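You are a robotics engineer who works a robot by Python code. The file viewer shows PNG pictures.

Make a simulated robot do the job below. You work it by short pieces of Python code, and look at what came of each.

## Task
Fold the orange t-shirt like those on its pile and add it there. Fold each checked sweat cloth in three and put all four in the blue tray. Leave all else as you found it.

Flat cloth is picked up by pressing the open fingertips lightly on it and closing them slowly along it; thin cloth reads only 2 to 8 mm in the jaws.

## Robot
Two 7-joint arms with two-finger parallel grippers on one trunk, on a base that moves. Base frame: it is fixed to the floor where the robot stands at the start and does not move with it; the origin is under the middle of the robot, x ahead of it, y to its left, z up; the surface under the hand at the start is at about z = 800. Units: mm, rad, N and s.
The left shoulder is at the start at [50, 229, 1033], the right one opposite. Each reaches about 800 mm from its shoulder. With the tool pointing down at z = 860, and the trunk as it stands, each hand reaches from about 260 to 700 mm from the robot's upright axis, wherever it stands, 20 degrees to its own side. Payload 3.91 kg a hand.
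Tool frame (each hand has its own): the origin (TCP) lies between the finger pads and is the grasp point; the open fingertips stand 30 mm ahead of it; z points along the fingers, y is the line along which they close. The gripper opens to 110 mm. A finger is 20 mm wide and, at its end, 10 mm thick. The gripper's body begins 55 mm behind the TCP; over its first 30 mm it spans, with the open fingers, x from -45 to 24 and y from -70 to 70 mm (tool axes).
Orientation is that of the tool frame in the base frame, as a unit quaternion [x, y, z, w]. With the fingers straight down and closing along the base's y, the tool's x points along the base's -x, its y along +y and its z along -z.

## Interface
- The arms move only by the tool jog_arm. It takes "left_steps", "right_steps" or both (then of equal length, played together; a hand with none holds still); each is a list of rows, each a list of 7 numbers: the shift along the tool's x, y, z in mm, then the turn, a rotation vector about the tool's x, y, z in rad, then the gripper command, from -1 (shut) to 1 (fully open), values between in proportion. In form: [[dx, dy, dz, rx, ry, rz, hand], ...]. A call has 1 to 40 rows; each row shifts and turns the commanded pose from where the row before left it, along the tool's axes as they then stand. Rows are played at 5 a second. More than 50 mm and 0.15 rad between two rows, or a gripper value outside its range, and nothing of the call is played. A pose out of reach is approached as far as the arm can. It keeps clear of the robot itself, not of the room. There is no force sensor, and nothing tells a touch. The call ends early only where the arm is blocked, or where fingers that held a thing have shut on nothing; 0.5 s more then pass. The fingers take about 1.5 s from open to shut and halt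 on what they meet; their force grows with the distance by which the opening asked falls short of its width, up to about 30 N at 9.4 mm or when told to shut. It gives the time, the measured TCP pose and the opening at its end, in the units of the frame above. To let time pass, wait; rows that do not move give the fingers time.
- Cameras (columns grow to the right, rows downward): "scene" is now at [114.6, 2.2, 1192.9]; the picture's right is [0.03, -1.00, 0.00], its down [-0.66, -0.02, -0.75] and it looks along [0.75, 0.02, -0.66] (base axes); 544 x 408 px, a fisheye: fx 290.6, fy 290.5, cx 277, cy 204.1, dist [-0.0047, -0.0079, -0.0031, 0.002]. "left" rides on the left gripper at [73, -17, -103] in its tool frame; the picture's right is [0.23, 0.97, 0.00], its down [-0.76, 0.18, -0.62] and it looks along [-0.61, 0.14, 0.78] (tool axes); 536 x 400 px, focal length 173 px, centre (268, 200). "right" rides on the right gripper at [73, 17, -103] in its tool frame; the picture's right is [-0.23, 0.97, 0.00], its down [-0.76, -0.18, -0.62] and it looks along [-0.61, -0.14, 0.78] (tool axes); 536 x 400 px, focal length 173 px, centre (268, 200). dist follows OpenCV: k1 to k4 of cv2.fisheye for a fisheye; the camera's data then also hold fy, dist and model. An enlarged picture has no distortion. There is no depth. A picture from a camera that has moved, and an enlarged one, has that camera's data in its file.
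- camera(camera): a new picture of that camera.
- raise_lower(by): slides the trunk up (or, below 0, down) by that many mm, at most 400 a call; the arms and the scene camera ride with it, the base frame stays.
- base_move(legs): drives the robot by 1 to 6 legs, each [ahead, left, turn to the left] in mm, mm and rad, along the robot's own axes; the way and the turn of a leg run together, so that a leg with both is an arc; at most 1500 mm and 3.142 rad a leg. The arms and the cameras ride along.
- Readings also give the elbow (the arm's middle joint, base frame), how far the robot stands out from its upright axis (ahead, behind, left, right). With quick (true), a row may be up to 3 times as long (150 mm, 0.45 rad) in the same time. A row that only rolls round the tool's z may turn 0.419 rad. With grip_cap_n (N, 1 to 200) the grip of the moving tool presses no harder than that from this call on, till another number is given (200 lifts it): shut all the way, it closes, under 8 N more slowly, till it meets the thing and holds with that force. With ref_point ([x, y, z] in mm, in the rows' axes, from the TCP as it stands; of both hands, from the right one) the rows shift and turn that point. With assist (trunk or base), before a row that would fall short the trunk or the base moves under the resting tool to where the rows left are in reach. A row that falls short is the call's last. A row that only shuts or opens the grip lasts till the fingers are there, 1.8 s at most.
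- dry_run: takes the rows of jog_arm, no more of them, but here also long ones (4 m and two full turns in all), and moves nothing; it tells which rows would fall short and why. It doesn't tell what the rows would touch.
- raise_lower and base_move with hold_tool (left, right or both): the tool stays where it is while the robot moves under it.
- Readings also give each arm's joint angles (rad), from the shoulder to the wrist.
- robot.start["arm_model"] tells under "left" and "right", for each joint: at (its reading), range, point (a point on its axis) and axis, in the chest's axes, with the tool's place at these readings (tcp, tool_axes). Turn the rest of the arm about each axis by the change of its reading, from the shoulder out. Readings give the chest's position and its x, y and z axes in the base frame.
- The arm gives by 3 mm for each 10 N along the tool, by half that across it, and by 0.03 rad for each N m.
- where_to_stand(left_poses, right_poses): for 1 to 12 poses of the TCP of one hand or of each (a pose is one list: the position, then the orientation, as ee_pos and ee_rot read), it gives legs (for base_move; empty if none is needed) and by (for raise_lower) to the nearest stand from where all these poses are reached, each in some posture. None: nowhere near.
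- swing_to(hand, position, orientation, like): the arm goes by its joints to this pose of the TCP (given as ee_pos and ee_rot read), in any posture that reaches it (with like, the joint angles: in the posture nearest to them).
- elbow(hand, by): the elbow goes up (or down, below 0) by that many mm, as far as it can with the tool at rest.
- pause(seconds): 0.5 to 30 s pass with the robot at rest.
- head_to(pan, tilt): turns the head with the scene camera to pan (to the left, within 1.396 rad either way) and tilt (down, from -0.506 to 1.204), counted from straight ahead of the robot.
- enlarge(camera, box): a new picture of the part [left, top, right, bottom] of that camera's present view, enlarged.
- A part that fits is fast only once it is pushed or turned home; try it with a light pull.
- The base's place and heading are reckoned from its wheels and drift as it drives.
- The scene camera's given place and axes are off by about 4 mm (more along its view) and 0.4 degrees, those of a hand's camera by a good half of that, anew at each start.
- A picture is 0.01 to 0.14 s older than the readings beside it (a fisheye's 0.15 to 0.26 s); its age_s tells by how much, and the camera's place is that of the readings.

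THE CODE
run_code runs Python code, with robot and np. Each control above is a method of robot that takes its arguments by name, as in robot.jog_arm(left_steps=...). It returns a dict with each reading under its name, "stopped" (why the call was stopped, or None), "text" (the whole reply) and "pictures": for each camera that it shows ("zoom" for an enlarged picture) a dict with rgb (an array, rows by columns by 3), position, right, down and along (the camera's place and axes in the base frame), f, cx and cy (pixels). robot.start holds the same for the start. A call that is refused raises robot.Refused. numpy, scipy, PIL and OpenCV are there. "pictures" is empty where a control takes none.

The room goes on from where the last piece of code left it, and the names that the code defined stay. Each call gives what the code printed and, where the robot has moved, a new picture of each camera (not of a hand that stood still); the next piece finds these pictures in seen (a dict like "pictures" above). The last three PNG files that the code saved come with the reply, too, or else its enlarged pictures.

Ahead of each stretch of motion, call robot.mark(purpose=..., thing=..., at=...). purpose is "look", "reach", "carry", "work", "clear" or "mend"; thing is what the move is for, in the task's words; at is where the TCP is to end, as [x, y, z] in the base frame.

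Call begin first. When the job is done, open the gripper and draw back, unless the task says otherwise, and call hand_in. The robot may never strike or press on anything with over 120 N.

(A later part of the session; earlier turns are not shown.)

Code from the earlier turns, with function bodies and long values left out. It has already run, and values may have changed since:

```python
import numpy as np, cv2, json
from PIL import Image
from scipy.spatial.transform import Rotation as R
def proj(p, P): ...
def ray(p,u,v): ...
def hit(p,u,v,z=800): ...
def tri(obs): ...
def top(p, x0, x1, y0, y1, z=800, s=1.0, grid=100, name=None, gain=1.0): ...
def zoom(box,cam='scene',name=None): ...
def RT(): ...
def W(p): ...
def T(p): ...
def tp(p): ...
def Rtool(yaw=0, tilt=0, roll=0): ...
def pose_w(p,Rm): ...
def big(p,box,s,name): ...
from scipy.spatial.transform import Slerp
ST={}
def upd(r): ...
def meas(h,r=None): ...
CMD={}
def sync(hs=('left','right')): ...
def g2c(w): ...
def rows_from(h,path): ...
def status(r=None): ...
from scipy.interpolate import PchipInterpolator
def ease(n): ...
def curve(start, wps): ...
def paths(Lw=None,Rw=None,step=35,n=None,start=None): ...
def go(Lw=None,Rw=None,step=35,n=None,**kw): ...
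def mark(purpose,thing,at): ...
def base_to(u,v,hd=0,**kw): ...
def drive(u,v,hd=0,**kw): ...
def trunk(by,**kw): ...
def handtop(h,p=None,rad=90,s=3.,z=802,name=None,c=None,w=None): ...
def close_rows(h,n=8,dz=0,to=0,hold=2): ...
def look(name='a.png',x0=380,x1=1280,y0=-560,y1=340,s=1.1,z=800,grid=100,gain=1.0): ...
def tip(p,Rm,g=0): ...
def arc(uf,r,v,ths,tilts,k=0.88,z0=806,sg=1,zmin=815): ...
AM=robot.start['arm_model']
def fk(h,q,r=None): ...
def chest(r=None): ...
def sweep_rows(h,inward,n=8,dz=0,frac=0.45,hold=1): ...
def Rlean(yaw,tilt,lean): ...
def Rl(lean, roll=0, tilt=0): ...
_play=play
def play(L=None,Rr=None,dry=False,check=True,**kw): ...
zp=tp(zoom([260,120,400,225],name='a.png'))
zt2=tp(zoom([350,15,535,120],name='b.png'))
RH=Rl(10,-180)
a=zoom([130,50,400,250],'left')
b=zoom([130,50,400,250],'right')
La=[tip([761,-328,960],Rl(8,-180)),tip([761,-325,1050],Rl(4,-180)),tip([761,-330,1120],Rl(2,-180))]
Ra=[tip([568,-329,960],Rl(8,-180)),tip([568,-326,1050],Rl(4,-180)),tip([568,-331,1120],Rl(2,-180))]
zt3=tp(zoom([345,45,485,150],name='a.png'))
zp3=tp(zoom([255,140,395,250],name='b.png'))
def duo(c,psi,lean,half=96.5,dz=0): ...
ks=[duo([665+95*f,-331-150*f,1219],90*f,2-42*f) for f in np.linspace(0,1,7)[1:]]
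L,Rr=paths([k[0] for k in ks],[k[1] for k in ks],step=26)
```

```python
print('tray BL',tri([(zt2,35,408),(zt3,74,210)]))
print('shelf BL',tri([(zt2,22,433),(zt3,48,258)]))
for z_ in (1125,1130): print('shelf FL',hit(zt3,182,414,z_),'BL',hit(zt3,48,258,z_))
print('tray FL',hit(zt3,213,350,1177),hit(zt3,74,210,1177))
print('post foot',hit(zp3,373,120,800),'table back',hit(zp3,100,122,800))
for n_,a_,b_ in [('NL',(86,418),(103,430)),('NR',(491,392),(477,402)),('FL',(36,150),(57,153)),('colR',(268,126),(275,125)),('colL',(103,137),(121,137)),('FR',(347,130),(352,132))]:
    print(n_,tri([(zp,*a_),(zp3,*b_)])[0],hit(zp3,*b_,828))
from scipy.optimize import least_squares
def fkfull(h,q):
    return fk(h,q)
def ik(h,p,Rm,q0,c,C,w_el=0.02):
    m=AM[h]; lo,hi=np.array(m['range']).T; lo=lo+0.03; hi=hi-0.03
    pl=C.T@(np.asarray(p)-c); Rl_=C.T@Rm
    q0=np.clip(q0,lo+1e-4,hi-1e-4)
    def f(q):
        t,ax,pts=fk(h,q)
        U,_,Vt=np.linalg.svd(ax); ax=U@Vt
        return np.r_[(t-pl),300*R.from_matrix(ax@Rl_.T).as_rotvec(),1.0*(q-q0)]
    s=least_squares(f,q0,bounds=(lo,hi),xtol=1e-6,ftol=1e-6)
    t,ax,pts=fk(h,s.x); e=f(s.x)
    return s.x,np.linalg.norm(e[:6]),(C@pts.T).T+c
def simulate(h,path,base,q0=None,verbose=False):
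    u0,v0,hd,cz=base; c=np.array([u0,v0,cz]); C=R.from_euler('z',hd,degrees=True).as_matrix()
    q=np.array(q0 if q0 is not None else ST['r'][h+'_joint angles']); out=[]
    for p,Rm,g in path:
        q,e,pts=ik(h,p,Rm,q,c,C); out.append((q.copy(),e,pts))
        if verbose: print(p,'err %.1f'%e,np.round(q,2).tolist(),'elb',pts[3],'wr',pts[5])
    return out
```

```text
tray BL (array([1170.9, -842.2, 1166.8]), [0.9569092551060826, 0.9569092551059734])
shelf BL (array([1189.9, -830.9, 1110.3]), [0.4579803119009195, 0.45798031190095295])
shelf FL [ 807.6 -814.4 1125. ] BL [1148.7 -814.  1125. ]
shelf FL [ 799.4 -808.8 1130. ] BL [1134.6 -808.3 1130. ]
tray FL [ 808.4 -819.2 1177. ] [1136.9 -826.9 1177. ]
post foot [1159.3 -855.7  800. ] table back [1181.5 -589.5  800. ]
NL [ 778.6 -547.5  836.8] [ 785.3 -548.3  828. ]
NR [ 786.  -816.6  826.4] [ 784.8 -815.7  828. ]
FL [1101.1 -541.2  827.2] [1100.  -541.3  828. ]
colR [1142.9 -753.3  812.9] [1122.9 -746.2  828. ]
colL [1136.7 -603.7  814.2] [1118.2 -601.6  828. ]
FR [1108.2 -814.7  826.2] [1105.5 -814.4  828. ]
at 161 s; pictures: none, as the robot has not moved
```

```python
def boxdist(P,lo=(805,-1170,1090),hi=(1190,-815,1178)):
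    d=np.maximum(np.maximum(np.array(lo)-P,P-np.array(hi)),0); return np.linalg.norm(d,axis=-1)
def armclear(pts,tcp):
    seg=[pts[1],pts[3],pts[5],tcp]; m=[]
    for a_,b_ in zip(seg[:-1],seg[1:]):
        m.append(boxdist(a_+np.linspace(0,1,20)[:,None]*(b_-a_)).min())
    return np.round(m)
prof=[(900,1219,-50,-600),(1050,1219,-65,-645),(1135,1205,-76,-655),(1125,1165,-72,-655),(1075,1110,-56,-655),(1000,1035,-46,-660),(900,935,-44,-672),(815,852,-44,-677)]
for base in [(300,-600,0,1259),(300,-630,0,1259),(300,-660,0,1259)]:
    ks=[duo([u,v,z],90,le) for u,z,le,v in prof]
    oL=simulate('left',[k[0] for k in ks],base); oR=simulate('right',[k[1] for k in ks],base)
    print(base)
    for k,l,r_ in zip(ks,oL,oR): print('  L %.0f'%l[1],np.round(l[0],2).tolist(),' R %.0f'%r_[1],'elb',r_[2][3],armclear(r_[2],k[1][0]))
```

```text
(300, -600, 0, 1259)
  L 0 [1.97, 0.53, -1.74, 1.77, -2.08, 1.27, 2.92]  R 0 elb [ 605.4 -969.4 1366.6] [275. 218. 133.]
  L 0 [1.82, 0.21, -1.82, 1.15, -2.35, 0.94, 2.9]  R 0 elb [ 629.7 -944.8 1328.7] [231. 140.  91.]
  L 0 [1.65, -0.09, -1.88, 0.49, -2.5, 0.57, 2.9]  R 0 elb [ 654.2 -886.6 1284.5] [185.  91.  72.]
  L 0 [1.62, -0.05, -1.88, 0.57, -2.49, 0.61, 2.91]  R 0 elb [ 653.6 -892.9 1274.1] [179.  71.  63.]
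  L 0 [1.63, 0.06, -1.84, 0.83, -2.23, 0.81, 2.74]  R 0 elb [ 646.8 -918.2 1280. ] [188.  70.  63.]
  L 0 [1.6, 0.17, -1.87, 1.16, -2.23, 0.96, 2.89]  R 0 elb [ 632.8 -957.2 1268.3] [194.  32.  58.]
  L 0 [1.16, 0.28, -1.55, 1.49, -2.72, 1.24, 2.97]  R 0 elb [  605.1 -1001.7  1219.2] [204.  74.  61.]
  L 37 [0.95, 0.31, -1.53, 1.59, -2.83, 1.28, 2.97]  R 11 elb [ 639.  -942.9 1257.8] [184. 145. 159.]
(300, -630, 0, 1259)
  L 0 [1.97, 0.62, -1.75, 1.81, -2.08, 1.25, 2.88]  R 0 elb [ 616.1 -974.  1370.7] [270. 217. 133.]
  L 0 [1.81, 0.29, -1.81, 1.21, -2.37, 0.92, 2.88]  R 0 elb [ 637.2 -952.4 1331.6] [227. 141.  91.]
  L 0 [1.66, 0.03, -1.85, 0.62, -2.56, 0.59, 2.93]  R 0 elb [ 657.6 -892.9 1285.9] [183.  91.  72.]
  L 0 [1.62, 0.05, -1.86, 0.69, -2.54, 0.62, 2.93]  R 0 elb [ 657.5 -899.6 1275.4] [177.  70.  63.]
  L 0 [1.64, 0.15, -1.83, 0.91, -2.25, 0.81, 2.74]  R 0 elb [ 652.5 -926.  1281. ] [184.  70.  63.]
  L 0 [1.6, 0.26, -1.86, 1.22, -2.24, 0.94, 2.88]  R 0 elb [ 641.7 -965.4 1269.9] [187.  31.  58.]
  L 0 [1.17, 0.37, -1.56, 1.55, -2.71, 1.21, 2.97]  R 0 elb [  619.4 -1008.9  1220.9] [190.  73.  61.]
  L 35 [0.94, 0.4, -1.53, 1.65, -2.83, 1.26, 2.97]  R 1 elb [ 647.3 -948.8 1254.1] [175. 147. 163.]
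(300, -660, 0, 1259)
  L 0 [1.97, 0.71, -1.75, 1.84, -2.07, 1.22, 2.82]  R 0 elb [ 624.8 -977.3 1373.9] [266. 217. 133.]
  L 0 [1.81, 0.37, -1.79, 1.26, -2.37, 0.9, 2.85]  R 0 elb [ 643.4 -958.3 1333.8] [224. 141.  91.]
  L 0 [1.66, 0.12, -1.82, 0.71, -2.59, 0.58, 2.93]  R 0 elb [ 659.4 -896.2 1285.7] [181.  91.  72.]
  L 0 [1.62, 0.14, -1.83, 0.77, -2.57, 0.61, 2.93]  R 0 elb [ 659.9 -903.6 1275.4] [175.  70.  63.]
  L 0 [1.64, 0.23, -1.81, 0.97, -2.26, 0.79, 2.72]  R 0 elb [ 656.9 -931.8 1281.1] [180.  70.  63.]
  L 0 [1.6, 0.34, -1.85, 1.27, -2.26, 0.93, 2.85]  R 0 elb [ 649.1 -971.9 1270.9] [181.  31.  58.]
  L 0 [1.19, 0.46, -1.59, 1.6, -2.69, 1.17, 2.97]  R 0 elb [  632.  -1014.2  1222.8] [179.  72.  61.]
  L 33 [0.94, 0.49, -1.53, 1.71, -2.83, 1.22, 2.97]  R 0 elb [  633.9 -1002.3  1203.3] [173. 153. 163.]
at 161 s; pictures: none, as the robot has not moved
```

```python
def duo2(c,lean,gam,dz=0,half=96.5):
    Rz=R.from_euler('z',90,degrees=True).as_matrix(); c=np.array(c,float)
    Rm=Rz@Rl(lean,-180)@R.from_euler('y',gam,degrees=True).as_matrix()
    return tip(c+[0,half,dz],Rm),tip(c-[0,half,dz],Rm)
print(duo2([0,0,0],-45,15)[0][1][:,2])
sg=-1 if duo2([0,0,0],-45,15)[0][1][1,2]>0 else 1
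prof=[(900,1219,-50,-600,5),(1050,1219,-65,-645,10),(1135,1205,-76,-665,12),(1125,1165,-72,-665,12),(1075,1110,-55,-668,14),(1000,1035,-40,-670,16),(950,985,-36,-672,16),(900,935,-34,-674,16),(815,852,-32,-677,12)]
for base in [(300,-560,0,1259),(300,-600,0,1259),(300,-600,0,1200),(300,-640,0,1200)]:
    ks=[duo2([u,v,z],le,sg*g) for u,z,le,v,g in prof]
    oL=simulate('left',[k[0] for k in ks],base); oR=simulate('right',[k[1] for k in ks],base)
    print(base)
    for k,l,r_ in zip(ks,oL,oR): print('  L %.0f'%l[1],np.round(l[0],2).tolist(),' R %.0f'%r_[1],'elb',r_[2][3],armclear(r_[2],k[1][0]))
```

```text
[ 0.7  0.3 -0.7]
(300, -560, 0, 1259)
  L 0 [1.95, 0.47, -1.71, 1.74, -2.07, 1.22, 2.94]  R 0 elb [ 595.4 -945.  1368.2] [283. 224. 135.]
  L 0 [1.78, 0.2, -1.77, 1.13, -2.31, 0.78, 2.82]  R 0 elb [ 629.2 -901.9 1335. ] [236. 150.  95.]
  L 0 [1.61, -0.15, -1.79, 0.36, -2.3, 0.34, 2.62]  R 0 elb [ 654.7 -840.7 1290.1] [187. 103.  69.]
  L 0 [1.58, -0.1, -1.8, 0.47, -2.34, 0.39, 2.69]  R 0 elb [ 654.4 -847.4 1279.9] [182.  85.  60.]
  L 0 [1.59, 0.04, -1.74, 0.76, -2.05, 0.62, 2.5]  R 0 elb [ 649.2 -868.3 1285.3] [189.  86.  58.]
  L 0 [1.54, 0.17, -1.75, 1.04, -1.95, 0.76, 2.57]  R 0 elb [ 642.4 -892.4 1277.4] [191.  67.  65.]
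  L 0 [1.49, 0.23, -1.79, 1.24, -2.06, 0.78, 2.75]  R 0 elb [ 634.6 -913.3 1264.2] [191.  59.  79.]
  L 0 [1.41, 0.28, -1.82, 1.4, -2.23, 0.8, 2.94]  R 0 elb [ 626.8 -929.3 1245.5] [191.  80.  93.]
  L 0 [0.99, 0.31, -1.55, 1.55, -2.65, 1.08, 2.97]  R 0 elb [ 605.3 -957.2 1203.7] [201. 132. 144.]
(300, -600, 0, 1259)
  L 0 [1.95, 0.59, -1.72, 1.8, -2.06, 1.19, 2.88]  R 0 elb [ 610.8 -952.1 1374.4] [276. 223. 135.]
  L 0 [1.78, 0.31, -1.76, 1.21, -2.32, 0.76, 2.79]  R 0 elb [ 638.6 -911.6 1338.8] [231. 150.  95.]
  L 0 [1.63, 0.02, -1.78, 0.58, -2.43, 0.37, 2.74]  R 0 elb [ 658.5 -848.6 1290. ] [184. 102.  69.]
  L 0 [1.59, 0.05, -1.79, 0.65, -2.42, 0.41, 2.76]  R 0 elb [ 658.8 -855.9 1280. ] [178.  84.  60.]
  L 0 [1.59, 0.16, -1.74, 0.87, -2.06, 0.61, 2.49]  R 0 elb [ 655.6 -878.  1285.4] [184.  84.  58.]
  L 0 [1.55, 0.28, -1.75, 1.13, -1.94, 0.74, 2.53]  R 0 elb [ 651.3 -902.5 1277.3] [183.  64.  65.]
  L 0 [1.49, 0.34, -1.79, 1.31, -2.05, 0.76, 2.71]  R 0 elb [ 646.  -923.2 1264.3] [181.  55.  79.]
  L 0 [1.41, 0.39, -1.81, 1.47, -2.23, 0.78, 2.9]  R 0 elb [ 640.5 -938.3 1245.6] [178.  75.  93.]
  L 0 [1.01, 0.42, -1.58, 1.63, -2.63, 1.03, 2.97]  R 0 elb [ 623.5 -964.9 1202.4] [183. 127. 144.]
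(300, -600, 0, 1200)
  L 0 [2.03, 0.57, -1.66, 1.71, -1.93, 1.25, 2.77]  R 0 elb [ 601.1 -947.2 1339.6] [260. 216. 135.]
  L 0 [1.86, 0.29, -1.71, 1.15, -2.17, 0.81, 2.65]  R 0 elb [ 632.1 -906.5 1304.5] [214. 139.  95.]
  L 0 [1.71, 0.01, -1.73, 0.54, -2.19, 0.42, 2.48]  R 0 elb [ 654.8 -845.2 1257.7] [170.  88.  69.]
  L 0 [1.68, 0.05, -1.74, 0.65, -2.23, 0.46, 2.56]  R 0 elb [ 655.4 -856.8 1249.6] [166.  71.  60.]
  L 0 [1.68, 0.16, -1.69, 0.87, -1.96, 0.7, 2.4]  R 0 elb [ 651.6 -879.  1254.9] [172.  73.  58.]
  L 0 [1.64, 0.29, -1.7, 1.15, -1.86, 0.84, 2.48]  R 0 elb [ 646.7 -907.  1248.8] [173.  56.  65.]
  L 0 [1.59, 0.37, -1.75, 1.36, -1.96, 0.85, 2.67]  R 0 elb [ 641.1 -930.8 1237.6] [174.  53.  79.]
  L 0 [1.52, 0.42, -1.78, 1.55, -2.12, 0.86, 2.86]  R 0 elb [ 636.  -948.5 1221. ] [174.  75.  93.]
  L 0 [1.12, 0.46, -1.56, 1.75, -2.52, 1.14, 2.97]  R 0 elb [ 621.6 -978.5 1180.2] [183. 128. 144.]
(300, -640, 0, 1200)
  L 0 [2.03, 0.68, -1.66, 1.75, -1.92, 1.22, 2.7]  R 0 elb [ 611.9 -952.5 1344.7] [255. 215. 135.]
  L 0 [1.86, 0.4, -1.69, 1.21, -2.15, 0.79, 2.59]  R 0 elb [ 638.4 -913.2 1306.7] [211. 139.  95.]
  L 0 [1.72, 0.13, -1.71, 0.66, -2.21, 0.41, 2.48]  R 0 elb [ 655.2 -846.  1253.1] [168.  86.  69.]
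  L 0 [1.68, 0.17, -1.72, 0.75, -2.24, 0.46, 2.54]  R 0 elb [ 657.  -860.1 1246.6] [163.  69.  60.]
  L 0 [1.68, 0.27, -1.68, 0.94, -1.94, 0.69, 2.35]  R 0 elb [ 655.6 -884.9 1253.6] [167.  71.  58.]
  L 0 [1.64, 0.4, -1.7, 1.21, -1.83, 0.83, 2.43]  R 0 elb [ 653.5 -914.3 1248.3] [167.  53.  65.]
  L 0 [1.59, 0.47, -1.74, 1.42, -1.94, 0.84, 2.61]  R 0 elb [ 650.5 -938.2 1237.8] [166.  49.  79.]
  L 0 [1.51, 0.54, -1.78, 1.6, -2.11, 0.84, 2.79]  R 0 elb [ 647.7 -954.9 1221.7] [163.  71.  93.]
  L 0 [1.17, 0.58, -1.62, 1.81, -2.49, 1.06, 2.97]  R 0 elb [ 638.4 -982.9 1180.7] [167. 123. 144.]
at 161 s; pictures: none, as the robot has not moved
```

```python
s=tp(robot.camera(camera='scene')['pictures']['scene'])
for uv in [(197,243),(290,234),(240,223)]:
    d=ray(s,*uv); print(s['position']+d*(760-s['position'][0])/d[0])
drive(300,-580,0)
def clear_now():
    c,C=chest(); t,ax,pts=fk('right',ST['r']['right_joint angles']); print('right arm to shelf',armclear((C@pts.T).T+c,c+C@t))
prof=[(920,1228,-50,-615,6),(1050,1228,-64,-650,12),(1135,1222,-76,-668,15)]
ks=[duo2([u,v,z],le,sg*g) for u,z,le,v,g in prof]
L,Rr=paths([k[0] for k in ks],[k[1] for k in ks],step=22); print(len(L)); play(L,Rr); clear_now()
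```

```text
[ 760.  -337.5  861.8]
[ 760.  -561.6  872.7]
[ 760.  -448.6  925.2]
t 166.8 stopped stopped in leg 1: the robot was blocked (the scanner: something stands in the base's way); the commanded pose is now the measured one base [ 284.2 -558.9] hd 0.003 chest z 1259.4
  left [ 794.3 -461.6 1243. ] err [0. 0. 0.] 0.0deg w 7.0 elbow [ 576.1 -176.3 1376.1] q [2.03, 0.58, -1.68, 1.91, -1.84, 1.41, 2.93]
  right [ 793.5 -654.3 1242.2] err [0. 0. 0.] 0.0deg w 7.2 elbow [ 575.6 -938.  1381. ] q [2.04, 0.57, -1.7, 1.91, -1.84, 1.41, -0.2]
16
Traceback (most recent call last):
  File "code63", line 10, in <module>
    L,Rr=paths([k[0] for k in ks],[k[1] for k in ks],step=22); print(len(L)); play(L,Rr); clear_now()
                                                                              ~~~~^^^^^^
  File "code43", line 11, in play
    if 'every row is in reach' not in t: raise RuntimeError('dry run: '+t)
                                         ^^^^^^^^^^^^^^^^^^^^^^^^^^^^^^^^^
RuntimeError: dry run: left hand would fall short: row 15, 16 (row 15: the arm is stretched; short by 3.0 mm and 0.0 rad; no clear posture reaches the last pose from here; it does with the base 100.0 mm ahead and 0.0 to the left; with assist the robot looks for a place from which the rows are in reach)
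at 167 s; pictures: scene, right, left
```

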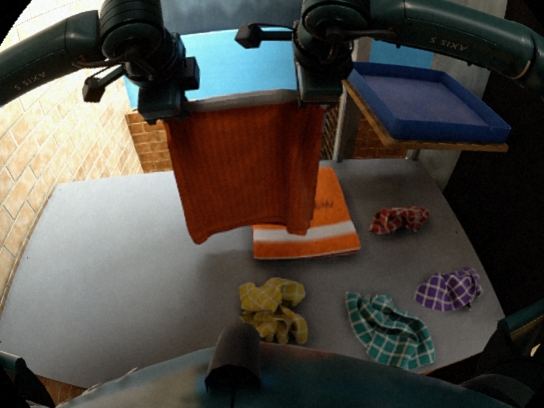

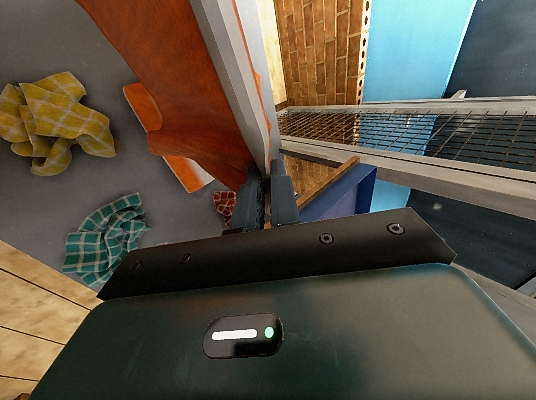

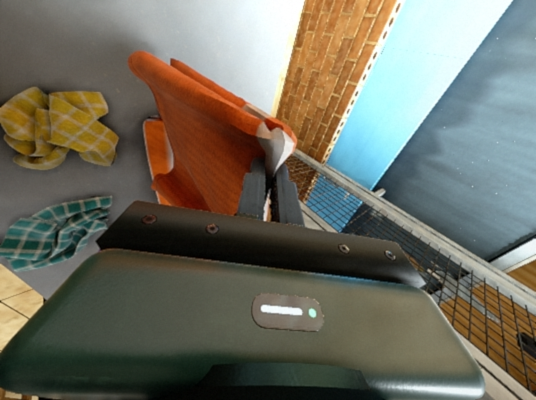

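```python
prof=[(920,1228,-52,-615,6),(1040,1228,-68,-650,12),(1117,1226,-83,-670,15)]
ks=[duo2([u,v,z],le,sg*g) for u,z,le,v,g in prof]
L,Rr=paths([k[0] for k in ks],[k[1] for k in ks],step=22); print(len(L)); play(L,Rr); clear_now()
upd(robot.pause(seconds=1.0))
zc=tp(zoom([200,70,400,270],name='a.png'))
```

```text
15
t 170.4 stopped None base [ 284.2 -558.9] hd 0.003 chest z 1258.9
  left [1088.  -566.2 1228.6] err [-0.2 -0.5 -0.9] 0.2deg w 6.9 elbow [ 639.6 -378.  1256. ] q [1.56, -0.09, -1.59, 0.46, -2.77, 0.3, 2.83]
  right [1088.2 -758.1 1229.4] err [-0.   0.6 -0.1] 0.5deg w 7.0 elbow [ 636.8 -837.7 1294.9] q [1.71, 0.22, -1.98, 0.79, -2.76, 0.76, 0.07]
right arm to shelf [204. 107.  77.]
at 172 s; pictures: scene, right, left, a.png
```

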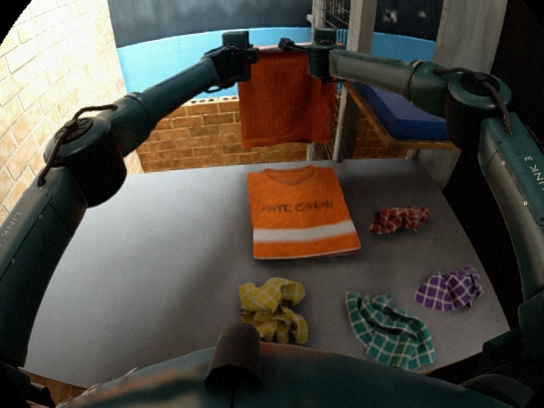

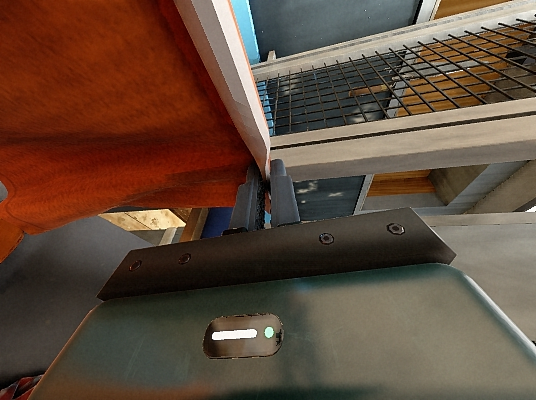

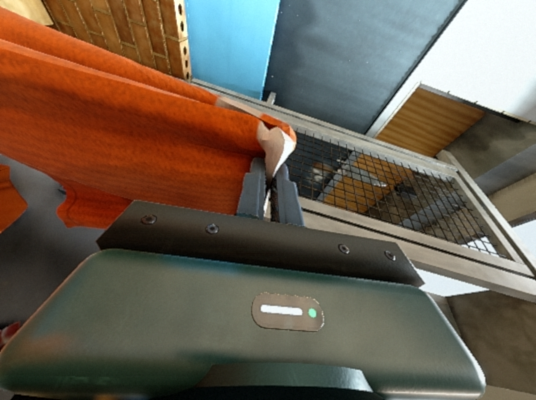

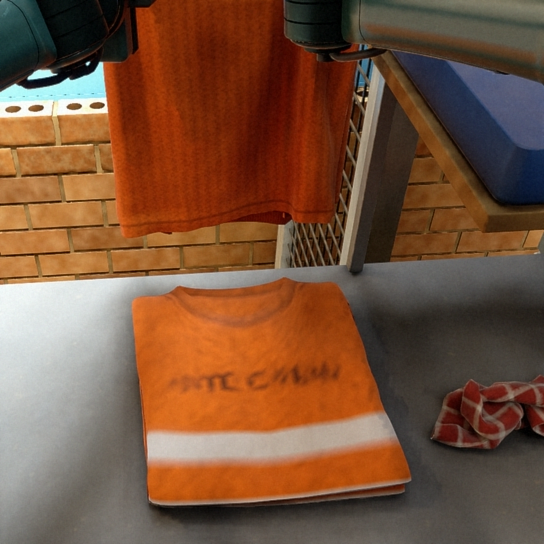

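```python
zl=tp(zoom([0,130,160,250],'left',name='a.png'))
zr=tp(zoom([0,150,140,270],'right',name='b.png'))
zc=tp(zoom([235,100,345,200],name='c.png'))
```

```text
at 172 s; pictures: a.png, b.png, c.png
```

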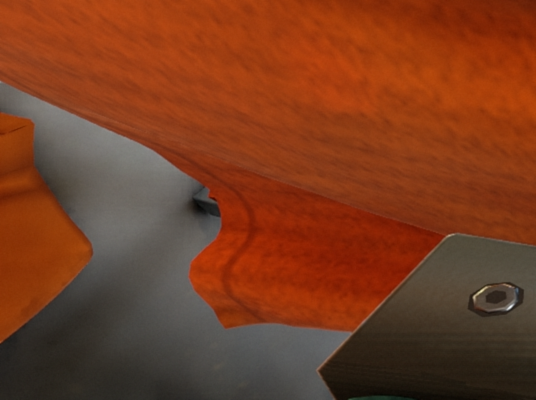

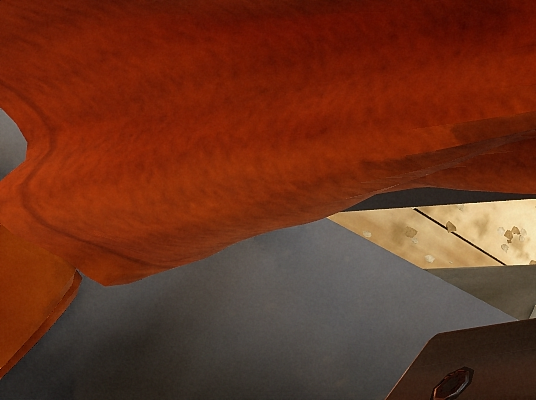

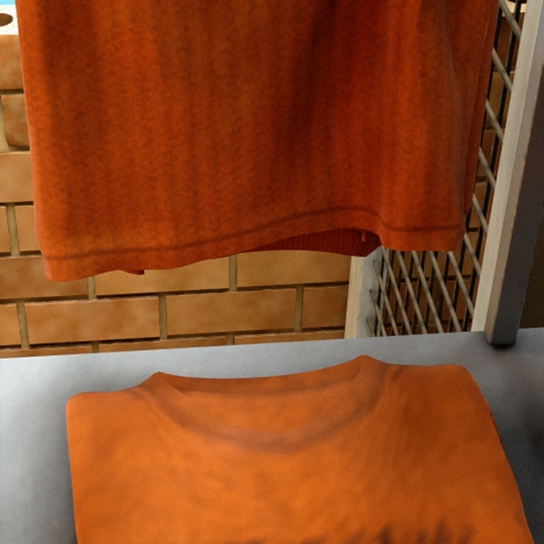

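```python
print('hem R',tri([(zc,456,249),(zl,224,327),(zr,103,286)]))
print('hem curl',tri([(zc,388,249),(zl,190,265)]))
for uv in [(50,281),(141,274),(363,256),(240,255)]:
    d=ray(zc,*uv); print(uv,[zc['position']+d*(uu-zc['position'][0])/d[0] for uu in (1110,1135,1160)])
for uv in [(67,398),(160,373),(364,356),(465,368)]: print(hit(zc,*uv,822))
print(hit(zc,503,345,800),hit(zc,200,347,800))
```

```text
hem R (array([1077.8, -784.5,  942. ]), [2.2554702152674957, 5.655034512317677, 5.854759807493407])
hem curl (array([1096.7, -750.6,  935.1]), [2.6373219406008492, 2.6373219406007316])
(50, 281) [array([1110. , -537.7,  913.8]), array([1135. , -536.7,  896.5]), array([1160. , -535.7,  879.1])]
(141, 274) [array([1110. , -595.2,  915.2]), array([1135. , -596.2,  897.9]), array([1160. , -597.2,  880.6])]
(363, 256) [array([1110. , -736.9,  919.3]), array([1135. , -742.9,  902.1]), array([1160. , -748.9,  885. ])]
(240, 255) [array([1110. , -658. ,  925.3]), array([1135. , -661.2,  908.3]), array([1160. , -664.4,  891.3])]
[1105.2 -541.5  822. ]
[1125.8 -606.1  822. ]
[1130.6 -749.6  822. ]
[1110.6 -816.9  822. ]
[1161.  -860.1  800. ] [1180.3 -639.   800. ]
at 172 s; pictures: none, as the robot has not moved
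```

```python
prof=[(1116,1182,-80,-671,15),(1106,1152,-71,-672,16),(1060,1108,-53,-672,18),(985,1033,-38,-672,20),(935,983,-34,-673,20),(885,933,-32,-675,19),(830,878,-32,-677,16),(803,850,-33,-677,14)]
ks=[duo2([u,v,z],le,sg*g) for u,z,le,v,g in prof]
base=(284,-559,0,1259)
oL=simulate('left',[k[0] for k in ks],base); oR=simulate('right',[k[1] for k in ks],base)
for k,l,r_ in zip(ks,oL,oR): print('  L %.0f'%l[1],np.round(l[0],2).tolist(),' R %.0f'%r_[1],'elb',r_[2][3],armclear(r_[2],k[1][0]))
L,Rr=paths([k[0] for k in ks],[k[1] for k in ks],step=20); print(len(L)); play(L,Rr,dry=True)
L,Rr=paths([k[0] for k in ks[:3]],[k[1] for k in ks[:3]],step=18); play(L,Rr); clear_now()
zc=tp(zoom([225,90,385,270],name='a.png'))
```

```text
L 0 [1.51, -0.1, -1.6, 0.44, -2.78, 0.29, 2.85]  R 0 elb [ 640.2 -837.1 1277. ] [192.  84.  56.]
  L 0 [1.5, -0.08, -1.57, 0.47, -2.36, 0.36, 2.47]  R 0 elb [ 640.3 -837.  1276.4] [192.  85.  55.]
  L 0 [1.5, 0.03, -1.49, 0.7, -2.05, 0.66, 2.26]  R 0 elb [ 637.2 -850.8 1283.6] [198.  94.  56.]
  L 0 [1.42, 0.18, -1.51, 1.0, -1.98, 0.82, 2.38]  R 0 elb [ 631.7 -875.2 1274.8] [198.  78.  66.]
  L 0 [1.35, 0.26, -1.55, 1.21, -2.07, 0.84, 2.55]  R 0 elb [ 625.  -896.8 1262. ] [199.  74.  85.]
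  L 0 [1.26, 0.31, -1.6, 1.37, -2.24, 0.86, 2.74]  R 0 elb [ 616.2 -917.  1244.1] [200.  92.  99.]
  L 0 [1.14, 0.32, -1.64, 1.5, -2.48, 0.93, 2.95]  R 0 elb [ 602.1 -939.4 1217.7] [207. 124. 130.]
  L 0 [0.99, 0.32, -1.56, 1.54, -2.66, 1.02, 2.97]  R 0 elb [ 593.5 -948.6 1201. ] [213. 148. 159.]
27
every row is in reach
t 174.5 stopped None base [ 284.2 -558.9] hd 0.003 chest z 1259.6
  left [1036.6 -566.5 1124.6] err [-0.6 -0.3 -0.6] 0.2deg w 6.8 elbow [ 642.9 -339.9 1244.1] q [1.52, 0.03, -1.57, 0.69, -1.99, 0.62, 2.28]
  right [1036.9 -759.1 1125. ] err [-0.3  0.1 -0.2] 0.2deg w 6.9 elbow [ 636.1 -847.2 1290.1] q [1.7, 0.26, -1.98, 0.9, -2.21, 0.96, -0.4]
right arm to shelf [202.  97.  55.]
at 175 s; pictures: scene, right, left, a.png
```

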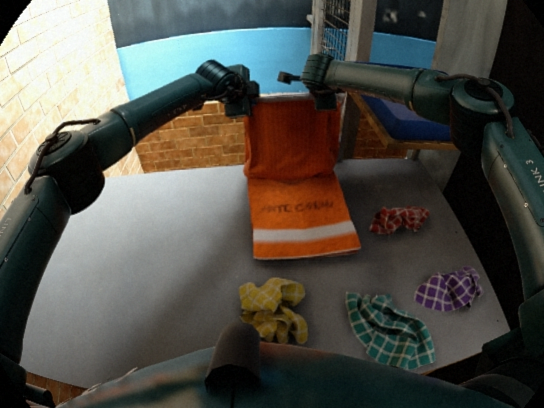

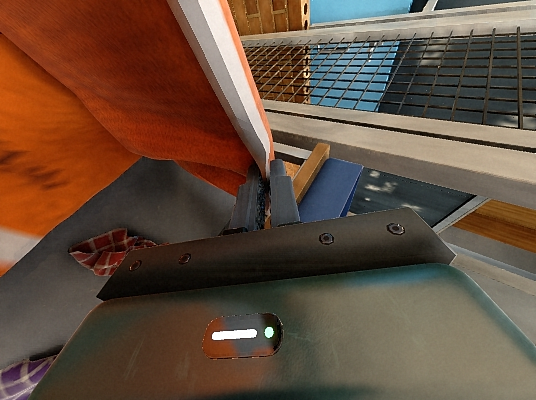

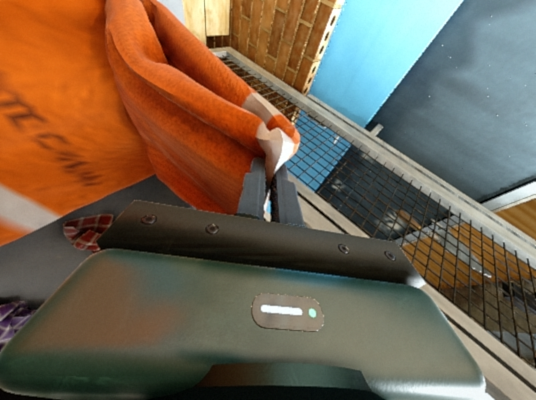

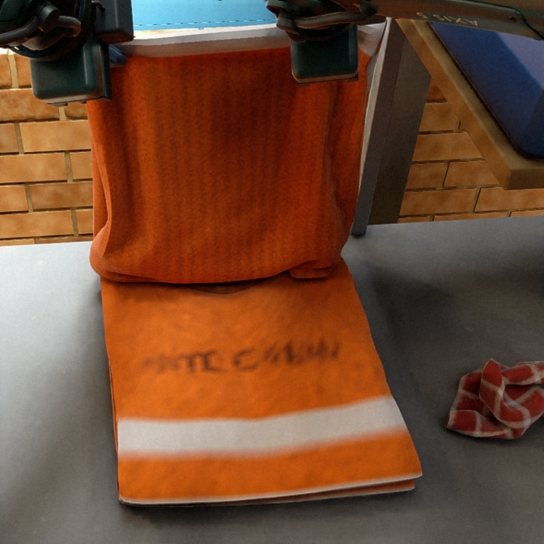

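```python
L,Rr=paths([k[0] for k in ks[3:5]],[k[1] for k in ks[3:5]],step=20); play(L,Rr); clear_now()
zc=tp(zoom([225,110,385,290],name='a.png'))
```

```text
t 177.3 stopped None base [ 284.2 -558.9] hd 0.003 chest z 1259.2
  left [ 919.3 -566.8 1006.1] err [ 0.1 -0.6 -0.3] 0.3deg w 6.8 elbow [ 633.7 -271.8 1208.1] q [1.41, 0.25, -1.66, 1.2, -2.02, 0.79, 2.6]
  right [ 918.3 -759.1 1006.7] err [-0.9  0.2  0.3] 0.2deg w 6.8 elbow [ 624.7 -893.7 1268.9] q [1.63, 0.41, -2.03, 1.33, -2.13, 1.19, -0.3]
right arm to shelf [202.  76.  85.]
at 178 s; pictures: scene, right, left, a.png
```

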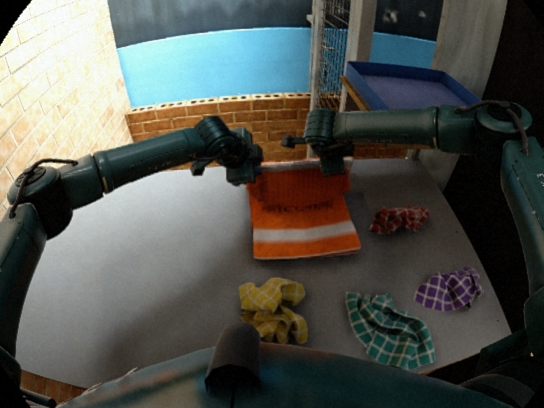

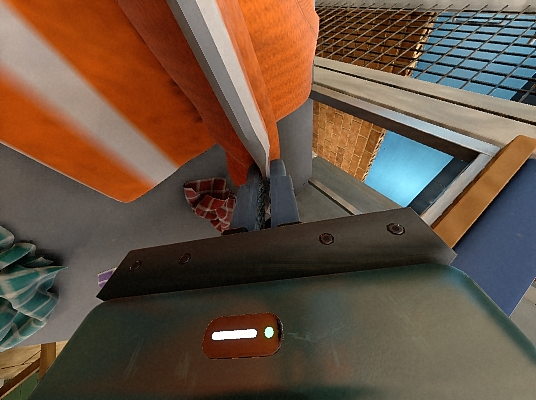

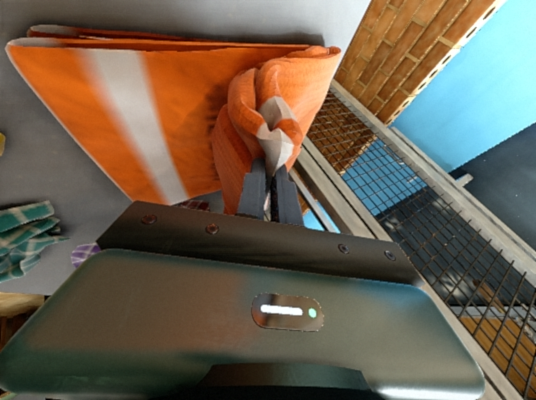

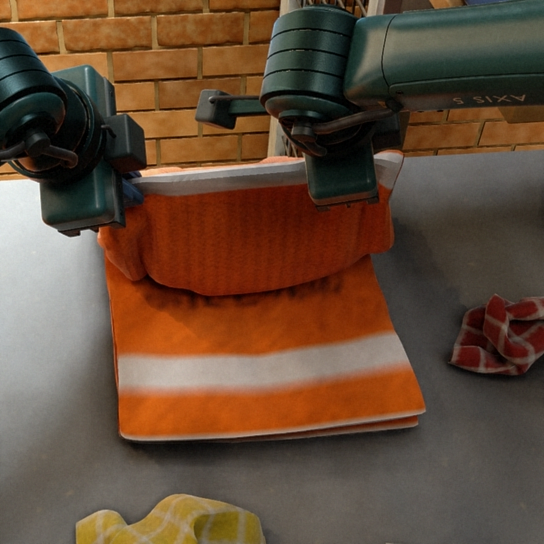

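```python
L,Rr=paths([k[0] for k in ks[5:]],[k[1] for k in ks[5:]],step=18); play(L,Rr); clear_now()
zc=tp(zoom([225,140,385,290],name='a.png'))
top(zc,700,1200,-900,-450,z=840,s=1.8,grid=50,name='b.png')
```

```text
t 180.5 stopped None base [ 284.2 -558.9] hd 0.003 chest z 1259.4
  left [ 789.  -573.7  878.6] err [ 1.9 -0.5  4.2] 0.9deg w 7.2 elbow [ 574.4 -252.3 1080. ] q [0.93, 0.31, -1.48, 1.54, -2.71, 1.04, 2.91]
  right [ 787.1 -765.   876.1] err [-0.1  1.2  1.7] 0.5deg w 7.0 elbow [ 598.3 -941.5 1212.9] q [1.44, 0.58, -2.17, 1.73, -2.53, 1.13, 0.15]
right arm to shelf [210. 148. 160.]
at 181 s; pictures: scene, right, left, a.png, b.png
```

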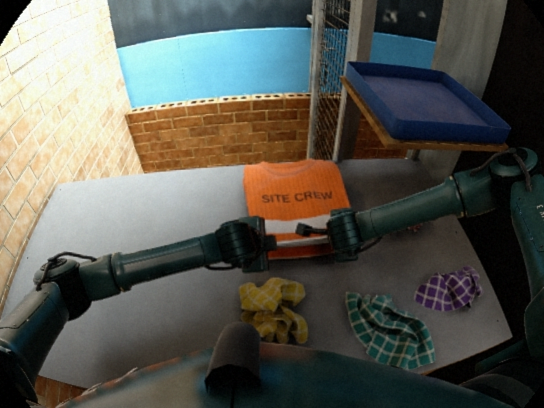

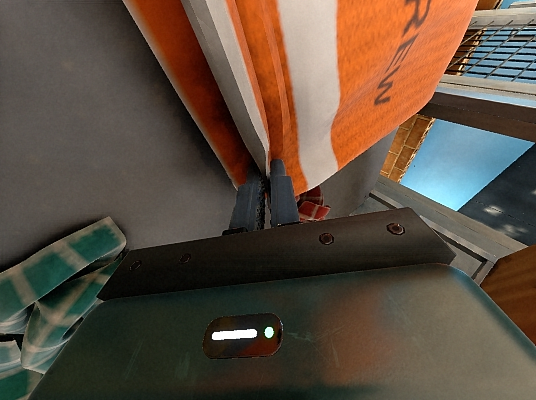

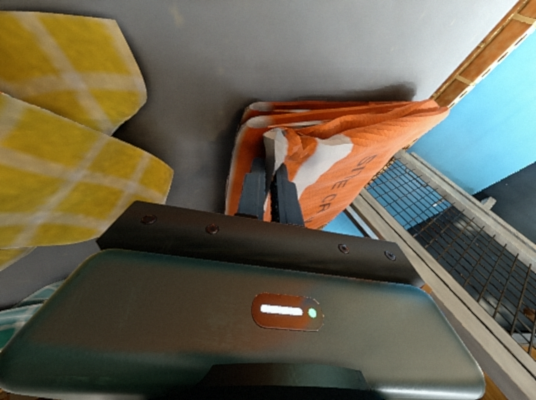

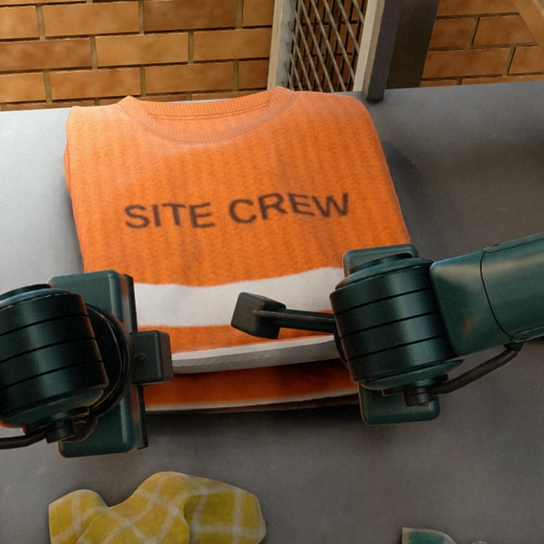

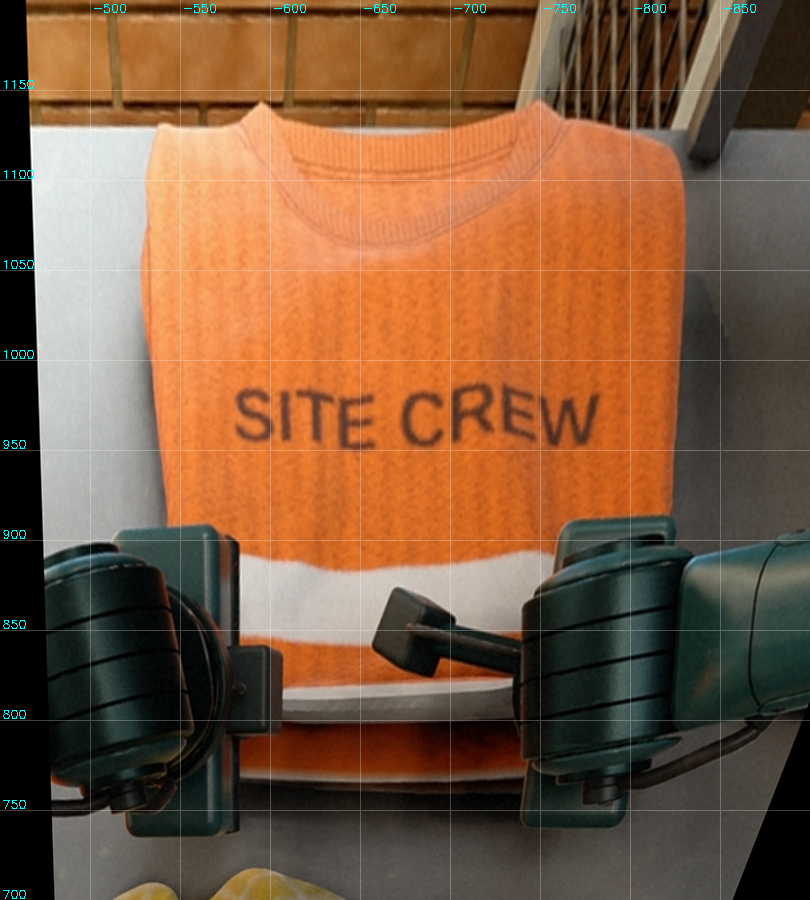

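```python
k=duo2([790,-677,857],-33,sg*12)
go([k[0]],[k[1]],n=3,quiet=True)
mark('clear','orange t-shirt',[700,-677,960])
def wg(k,g): return (k[0],k[1],g)
kk=[(duo2([790,-677,861],-32,sg*12),20),(duo2([786,-677,862],-28,sg*12),28),(duo2([745,-677,864],-22,sg*10),28),(duo2([725,-677,900],-12,sg*6),30),(duo2([715,-670,960],-5,0,half=110),36)]
L,Rr=paths([wg(k[0],g) for k,g in kk[:2]],[wg(k[1],g) for k,g in kk[:2]],n=4)
L2,R2=paths([wg(k[0],g) for k,g in kk[2:]],[wg(k[1],g) for k,g in kk[2:]],step=18,start={'left':L[-1],'right':Rr[-1]})
play(L+L2,Rr+R2)
zc=tp(zoom([225,140,385,290],name='a.png'))
```

```text
t 184.8 stopped None base [ 284.2 -558.9] hd 0.003 chest z 1259.3
  left [ 712.4 -559.3  989.8] err [-0.   0.7 -0.1] 0.2deg w 36.3 elbow [ 611.  -274.6 1131.9] q [1.12, 0.24, -1.31, 1.68, -2.08, 1.73, 2.9]
  right [ 711.7 -778.8  990.6] err [-0.7  1.2  0.7] 0.4deg w 35.1 elbow [  542.3 -1015.1  1286. ] q [1.74, 0.88, -2.05, 1.97, -1.69, 1.17, -0.46]
at 185 s; pictures: scene, right, left, a.png
```

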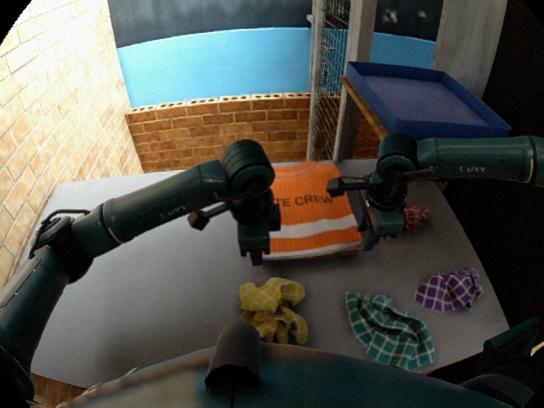

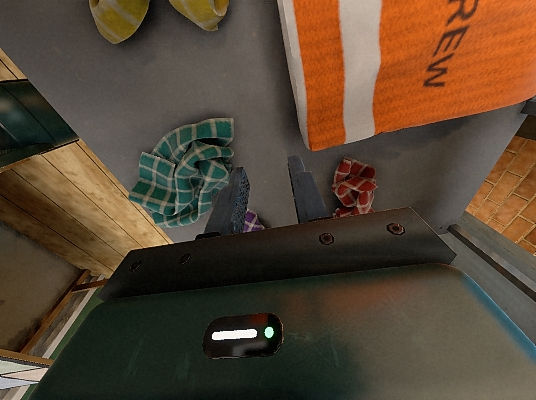

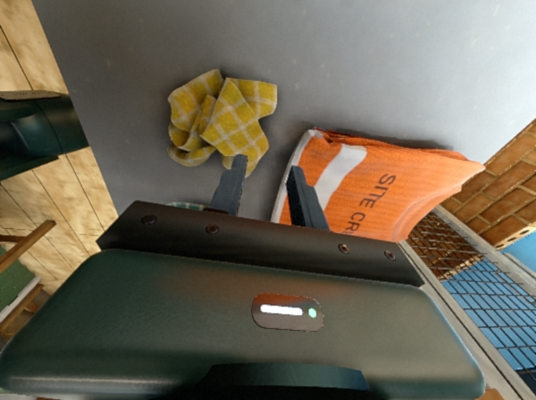

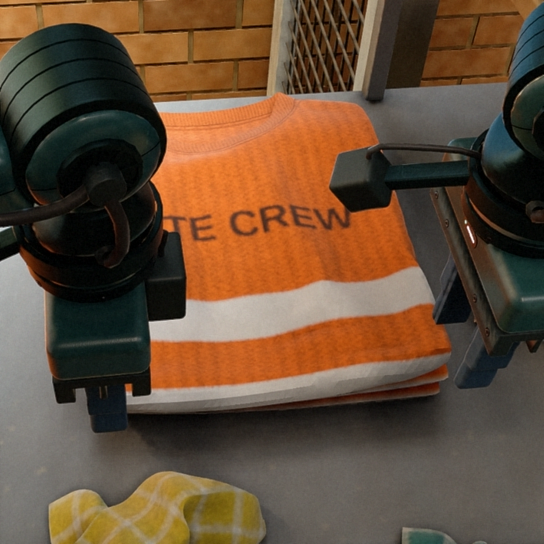

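```python
ya=tp(zoom([230,265,320,355],name='a.png'))
yb=tp(zoom([150,60,300,190],'left',name='b.png'))
yc=tp(zoom([70,0,250,70],'right',name='c.png'))
```

```text
at 185 s; pictures: a.png, b.png, c.png
```

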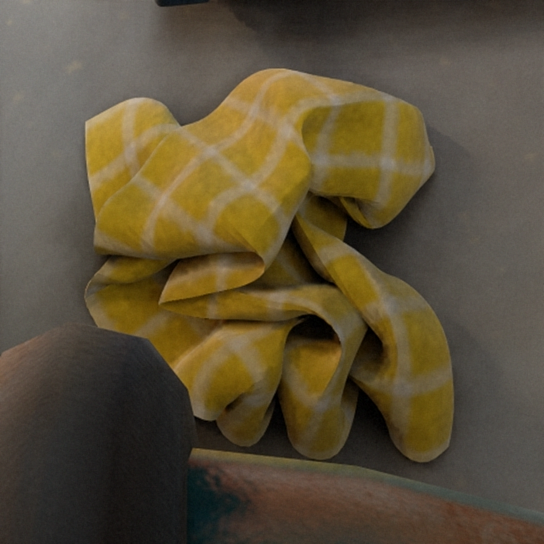

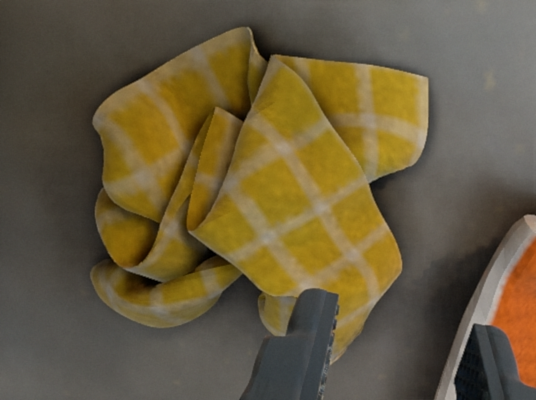

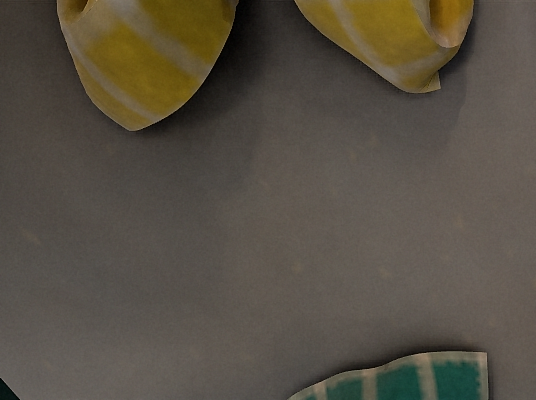

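```python
ga=tp(zoom([335,280,445,375],name='a.png'))
gb=tp(zoom([115,105,260,235],'right',name='b.png'))
pa=tp(zoom([405,250,495,325],name='c.png'))
```

```text
at 185 s; pictures: a.png, b.png, c.png
```

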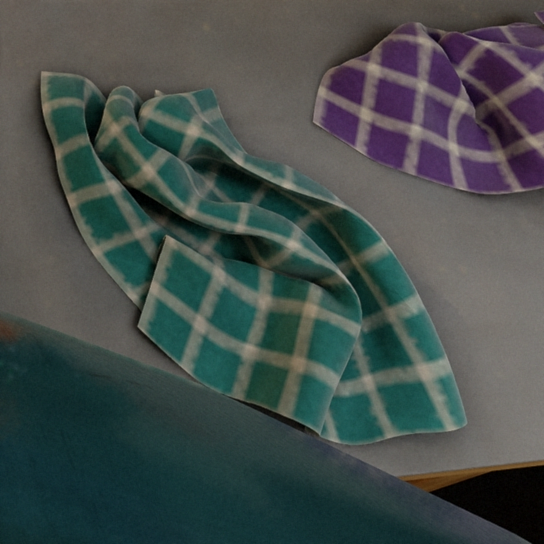

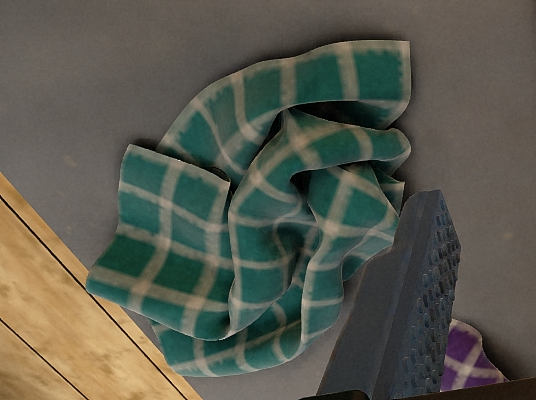

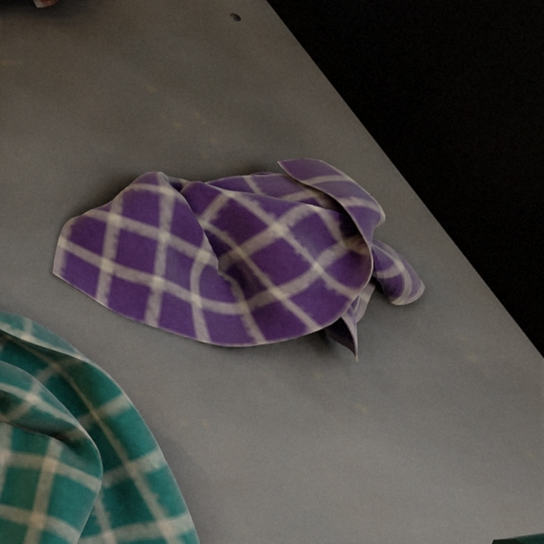

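```python
K1=tri([(ya,85,122),(yb,428,76)]); K2=tri([(ya,160,303),(yb,216,107)]); Kf=tri([(ya,95,250),(yb,272,55)]); Kg=tri([(ya,262,268),(yb,190,230)])
print(K1,K2,Kf,Kg)
def curve(start,wps,rw=300):
    K=[start]+list(wps)
    P=np.array([k[0] for k in K],float); Rs=R.from_matrix(np.array([k[1] for k in K])); G=np.array([k[2] for k in K],float)
    dl=np.linalg.norm(np.diff(P,axis=0),axis=1); da=np.array([(Rs[i].inv()*Rs[i+1]).magnitude() for i in range(len(K)-1)])
    return P,Rs,G,np.maximum(np.maximum(dl,da*rw),1e-3)
def paths(Lw=None,Rw=None,step=35,n=None,start=None,fast=False):
    C={}; mr=0.30 if fast else 0.148
    for h,w in (('left',Lw),('right',Rw)):
        if w: C[h]=curve((start or CMD)[h],w,150 if fast else 300)
    same=len(C)==2 and len(C['left'][3])==len(C['right'][3])
    if same: c=np.maximum(C['left'][3],C['right'][3]); cs={h:c for h in C}
    else: cs={h:C[h][3] for h in C}
    tot=max(c.sum() for c in cs.values())
    N=n or max(1,int(np.ceil(tot/step)))
    while True:
        out={}; ok=True
        for h,(P,Rs,G,_) in C.items():
            s=np.r_[0,np.cumsum(cs[h])]; s/=s[-1]; t=np.clip(ease(N),0,1)
            pp=PchipInterpolator(s,P)(t) if len(s)>2 else P[0]+np.outer(t,P[1]-P[0])
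            rr=Slerp(s,Rs)(t); gg=np.interp(t,s,G)
            out[h]=[(pp[i],rr[i].as_matrix(),gg[i]) for i in range(N)]
            d=np.linalg.norm(np.diff(np.vstack([P[0],pp]),axis=0),axis=1).max()
            allr=R.concatenate([Rs[0],rr]); a=(allr[:-1].inv()*allr[1:]).magnitude().max()
            if d>49.5 or a>mr: ok=False
        if ok: break
        N+=1
    return out.get('left'),out.get('right')
def play(L=None,Rr=None,dry=False,check=True,**kw):
    if dry: return _play(L,Rr,dry=True)
    if check:
        a={}; n=max(len(L or []),len(Rr or [])); k=max(1,int(np.ceil(n/40)))
        for h,P_ in (('left',L),('right',Rr)):
            if P_:
                P_=P_+[P_[-1]]*(n-len(P_)); a[h+'_steps']=rows_from(h,P_[::-1][::k][::-1])
        t=robot.dry_run(**a)['text']
        if 'every row is in reach' not in t: raise RuntimeError('dry run: '+t)
    return _play(L,Rr,**kw)
def go(Lw=None,Rw=None,step=35,n=None,fast=False,**kw):
    L,Rr=paths(Lw,Rw,step,n,fast=fast)
    if fast: kw['quick']=True
    return play(L,Rr,**kw)
```

```text
(array([ 730.8, -507.9,  783.9]), [0.5009568640860591, 0.5009568640861978]) (array([ 636.5, -539.6,  804.9]), [0.2877573870868117, 0.28775738708682497]) (array([ 659.6, -514. ,  808.3]), [0.4388757459662211, 0.43887574596611145]) (array([ 632. , -582.4,  842.3]), [1.760255153868321, 1.760255153868394])
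at 185 s; pictures: none, as the robot has not moved
```

```python
k1=hit(yb,428,76,804); print(k1,hit(ya,85,122,804),hit(yb,272,55,812),hit(yb,425,150,812))
mark('reach','yellow checked sweat cloth',[715,-520,832])
La=[tip([715,-500,955],Rtool(0,0,-170),36),tip([718,-480,935],Rtool(0,0,110),36),tip([716,-505,900],Rtool(0,0,30),36),tip([714,-518,860],Rtool(0,0,0),36)]
Ra=[tip([690,-830,985],Rtool(0,0,-90),36),tip([660,-850,1000],Rtool(0,0,-90),36),tip([650,-855,1005],Rtool(0,0,-90),36),tip([648,-856,1006],Rtool(0,0,-90),36)]
go(La,Ra,fast=True,step=36)
handtop('left',z=804,name='a.png',rad=110,s=3);
```

```text
[ 728.1 -506.9  804. ] [ 719.8 -509.3  804. ] [ 660. -514.  812.] [ 733.3 -535.1  812. ]
t 189.4 stopped None base [ 284.2 -558.9] hd 0.003 chest z 1261.1
  left [ 713.6 -517.8  889.9] err [-0.4  0.2 -0.1] 0.1deg w 36.3 elbow [ 617.1 -247.3 1168. ] q [1.27, 0.33, -1.76, 1.56, -1.87, 1.29, -1.85]
  right [ 647.9 -854.9 1036.4] err [-0.1  1.1  0.4] 0.3deg w 35.1 elbow [  449.4 -1073.4  1288.8] q [1.88, 1.23, -2.05, 2.15, -1.59, 1.36, -0.67]
at 189 s; pictures: scene, right, left, a.png
```

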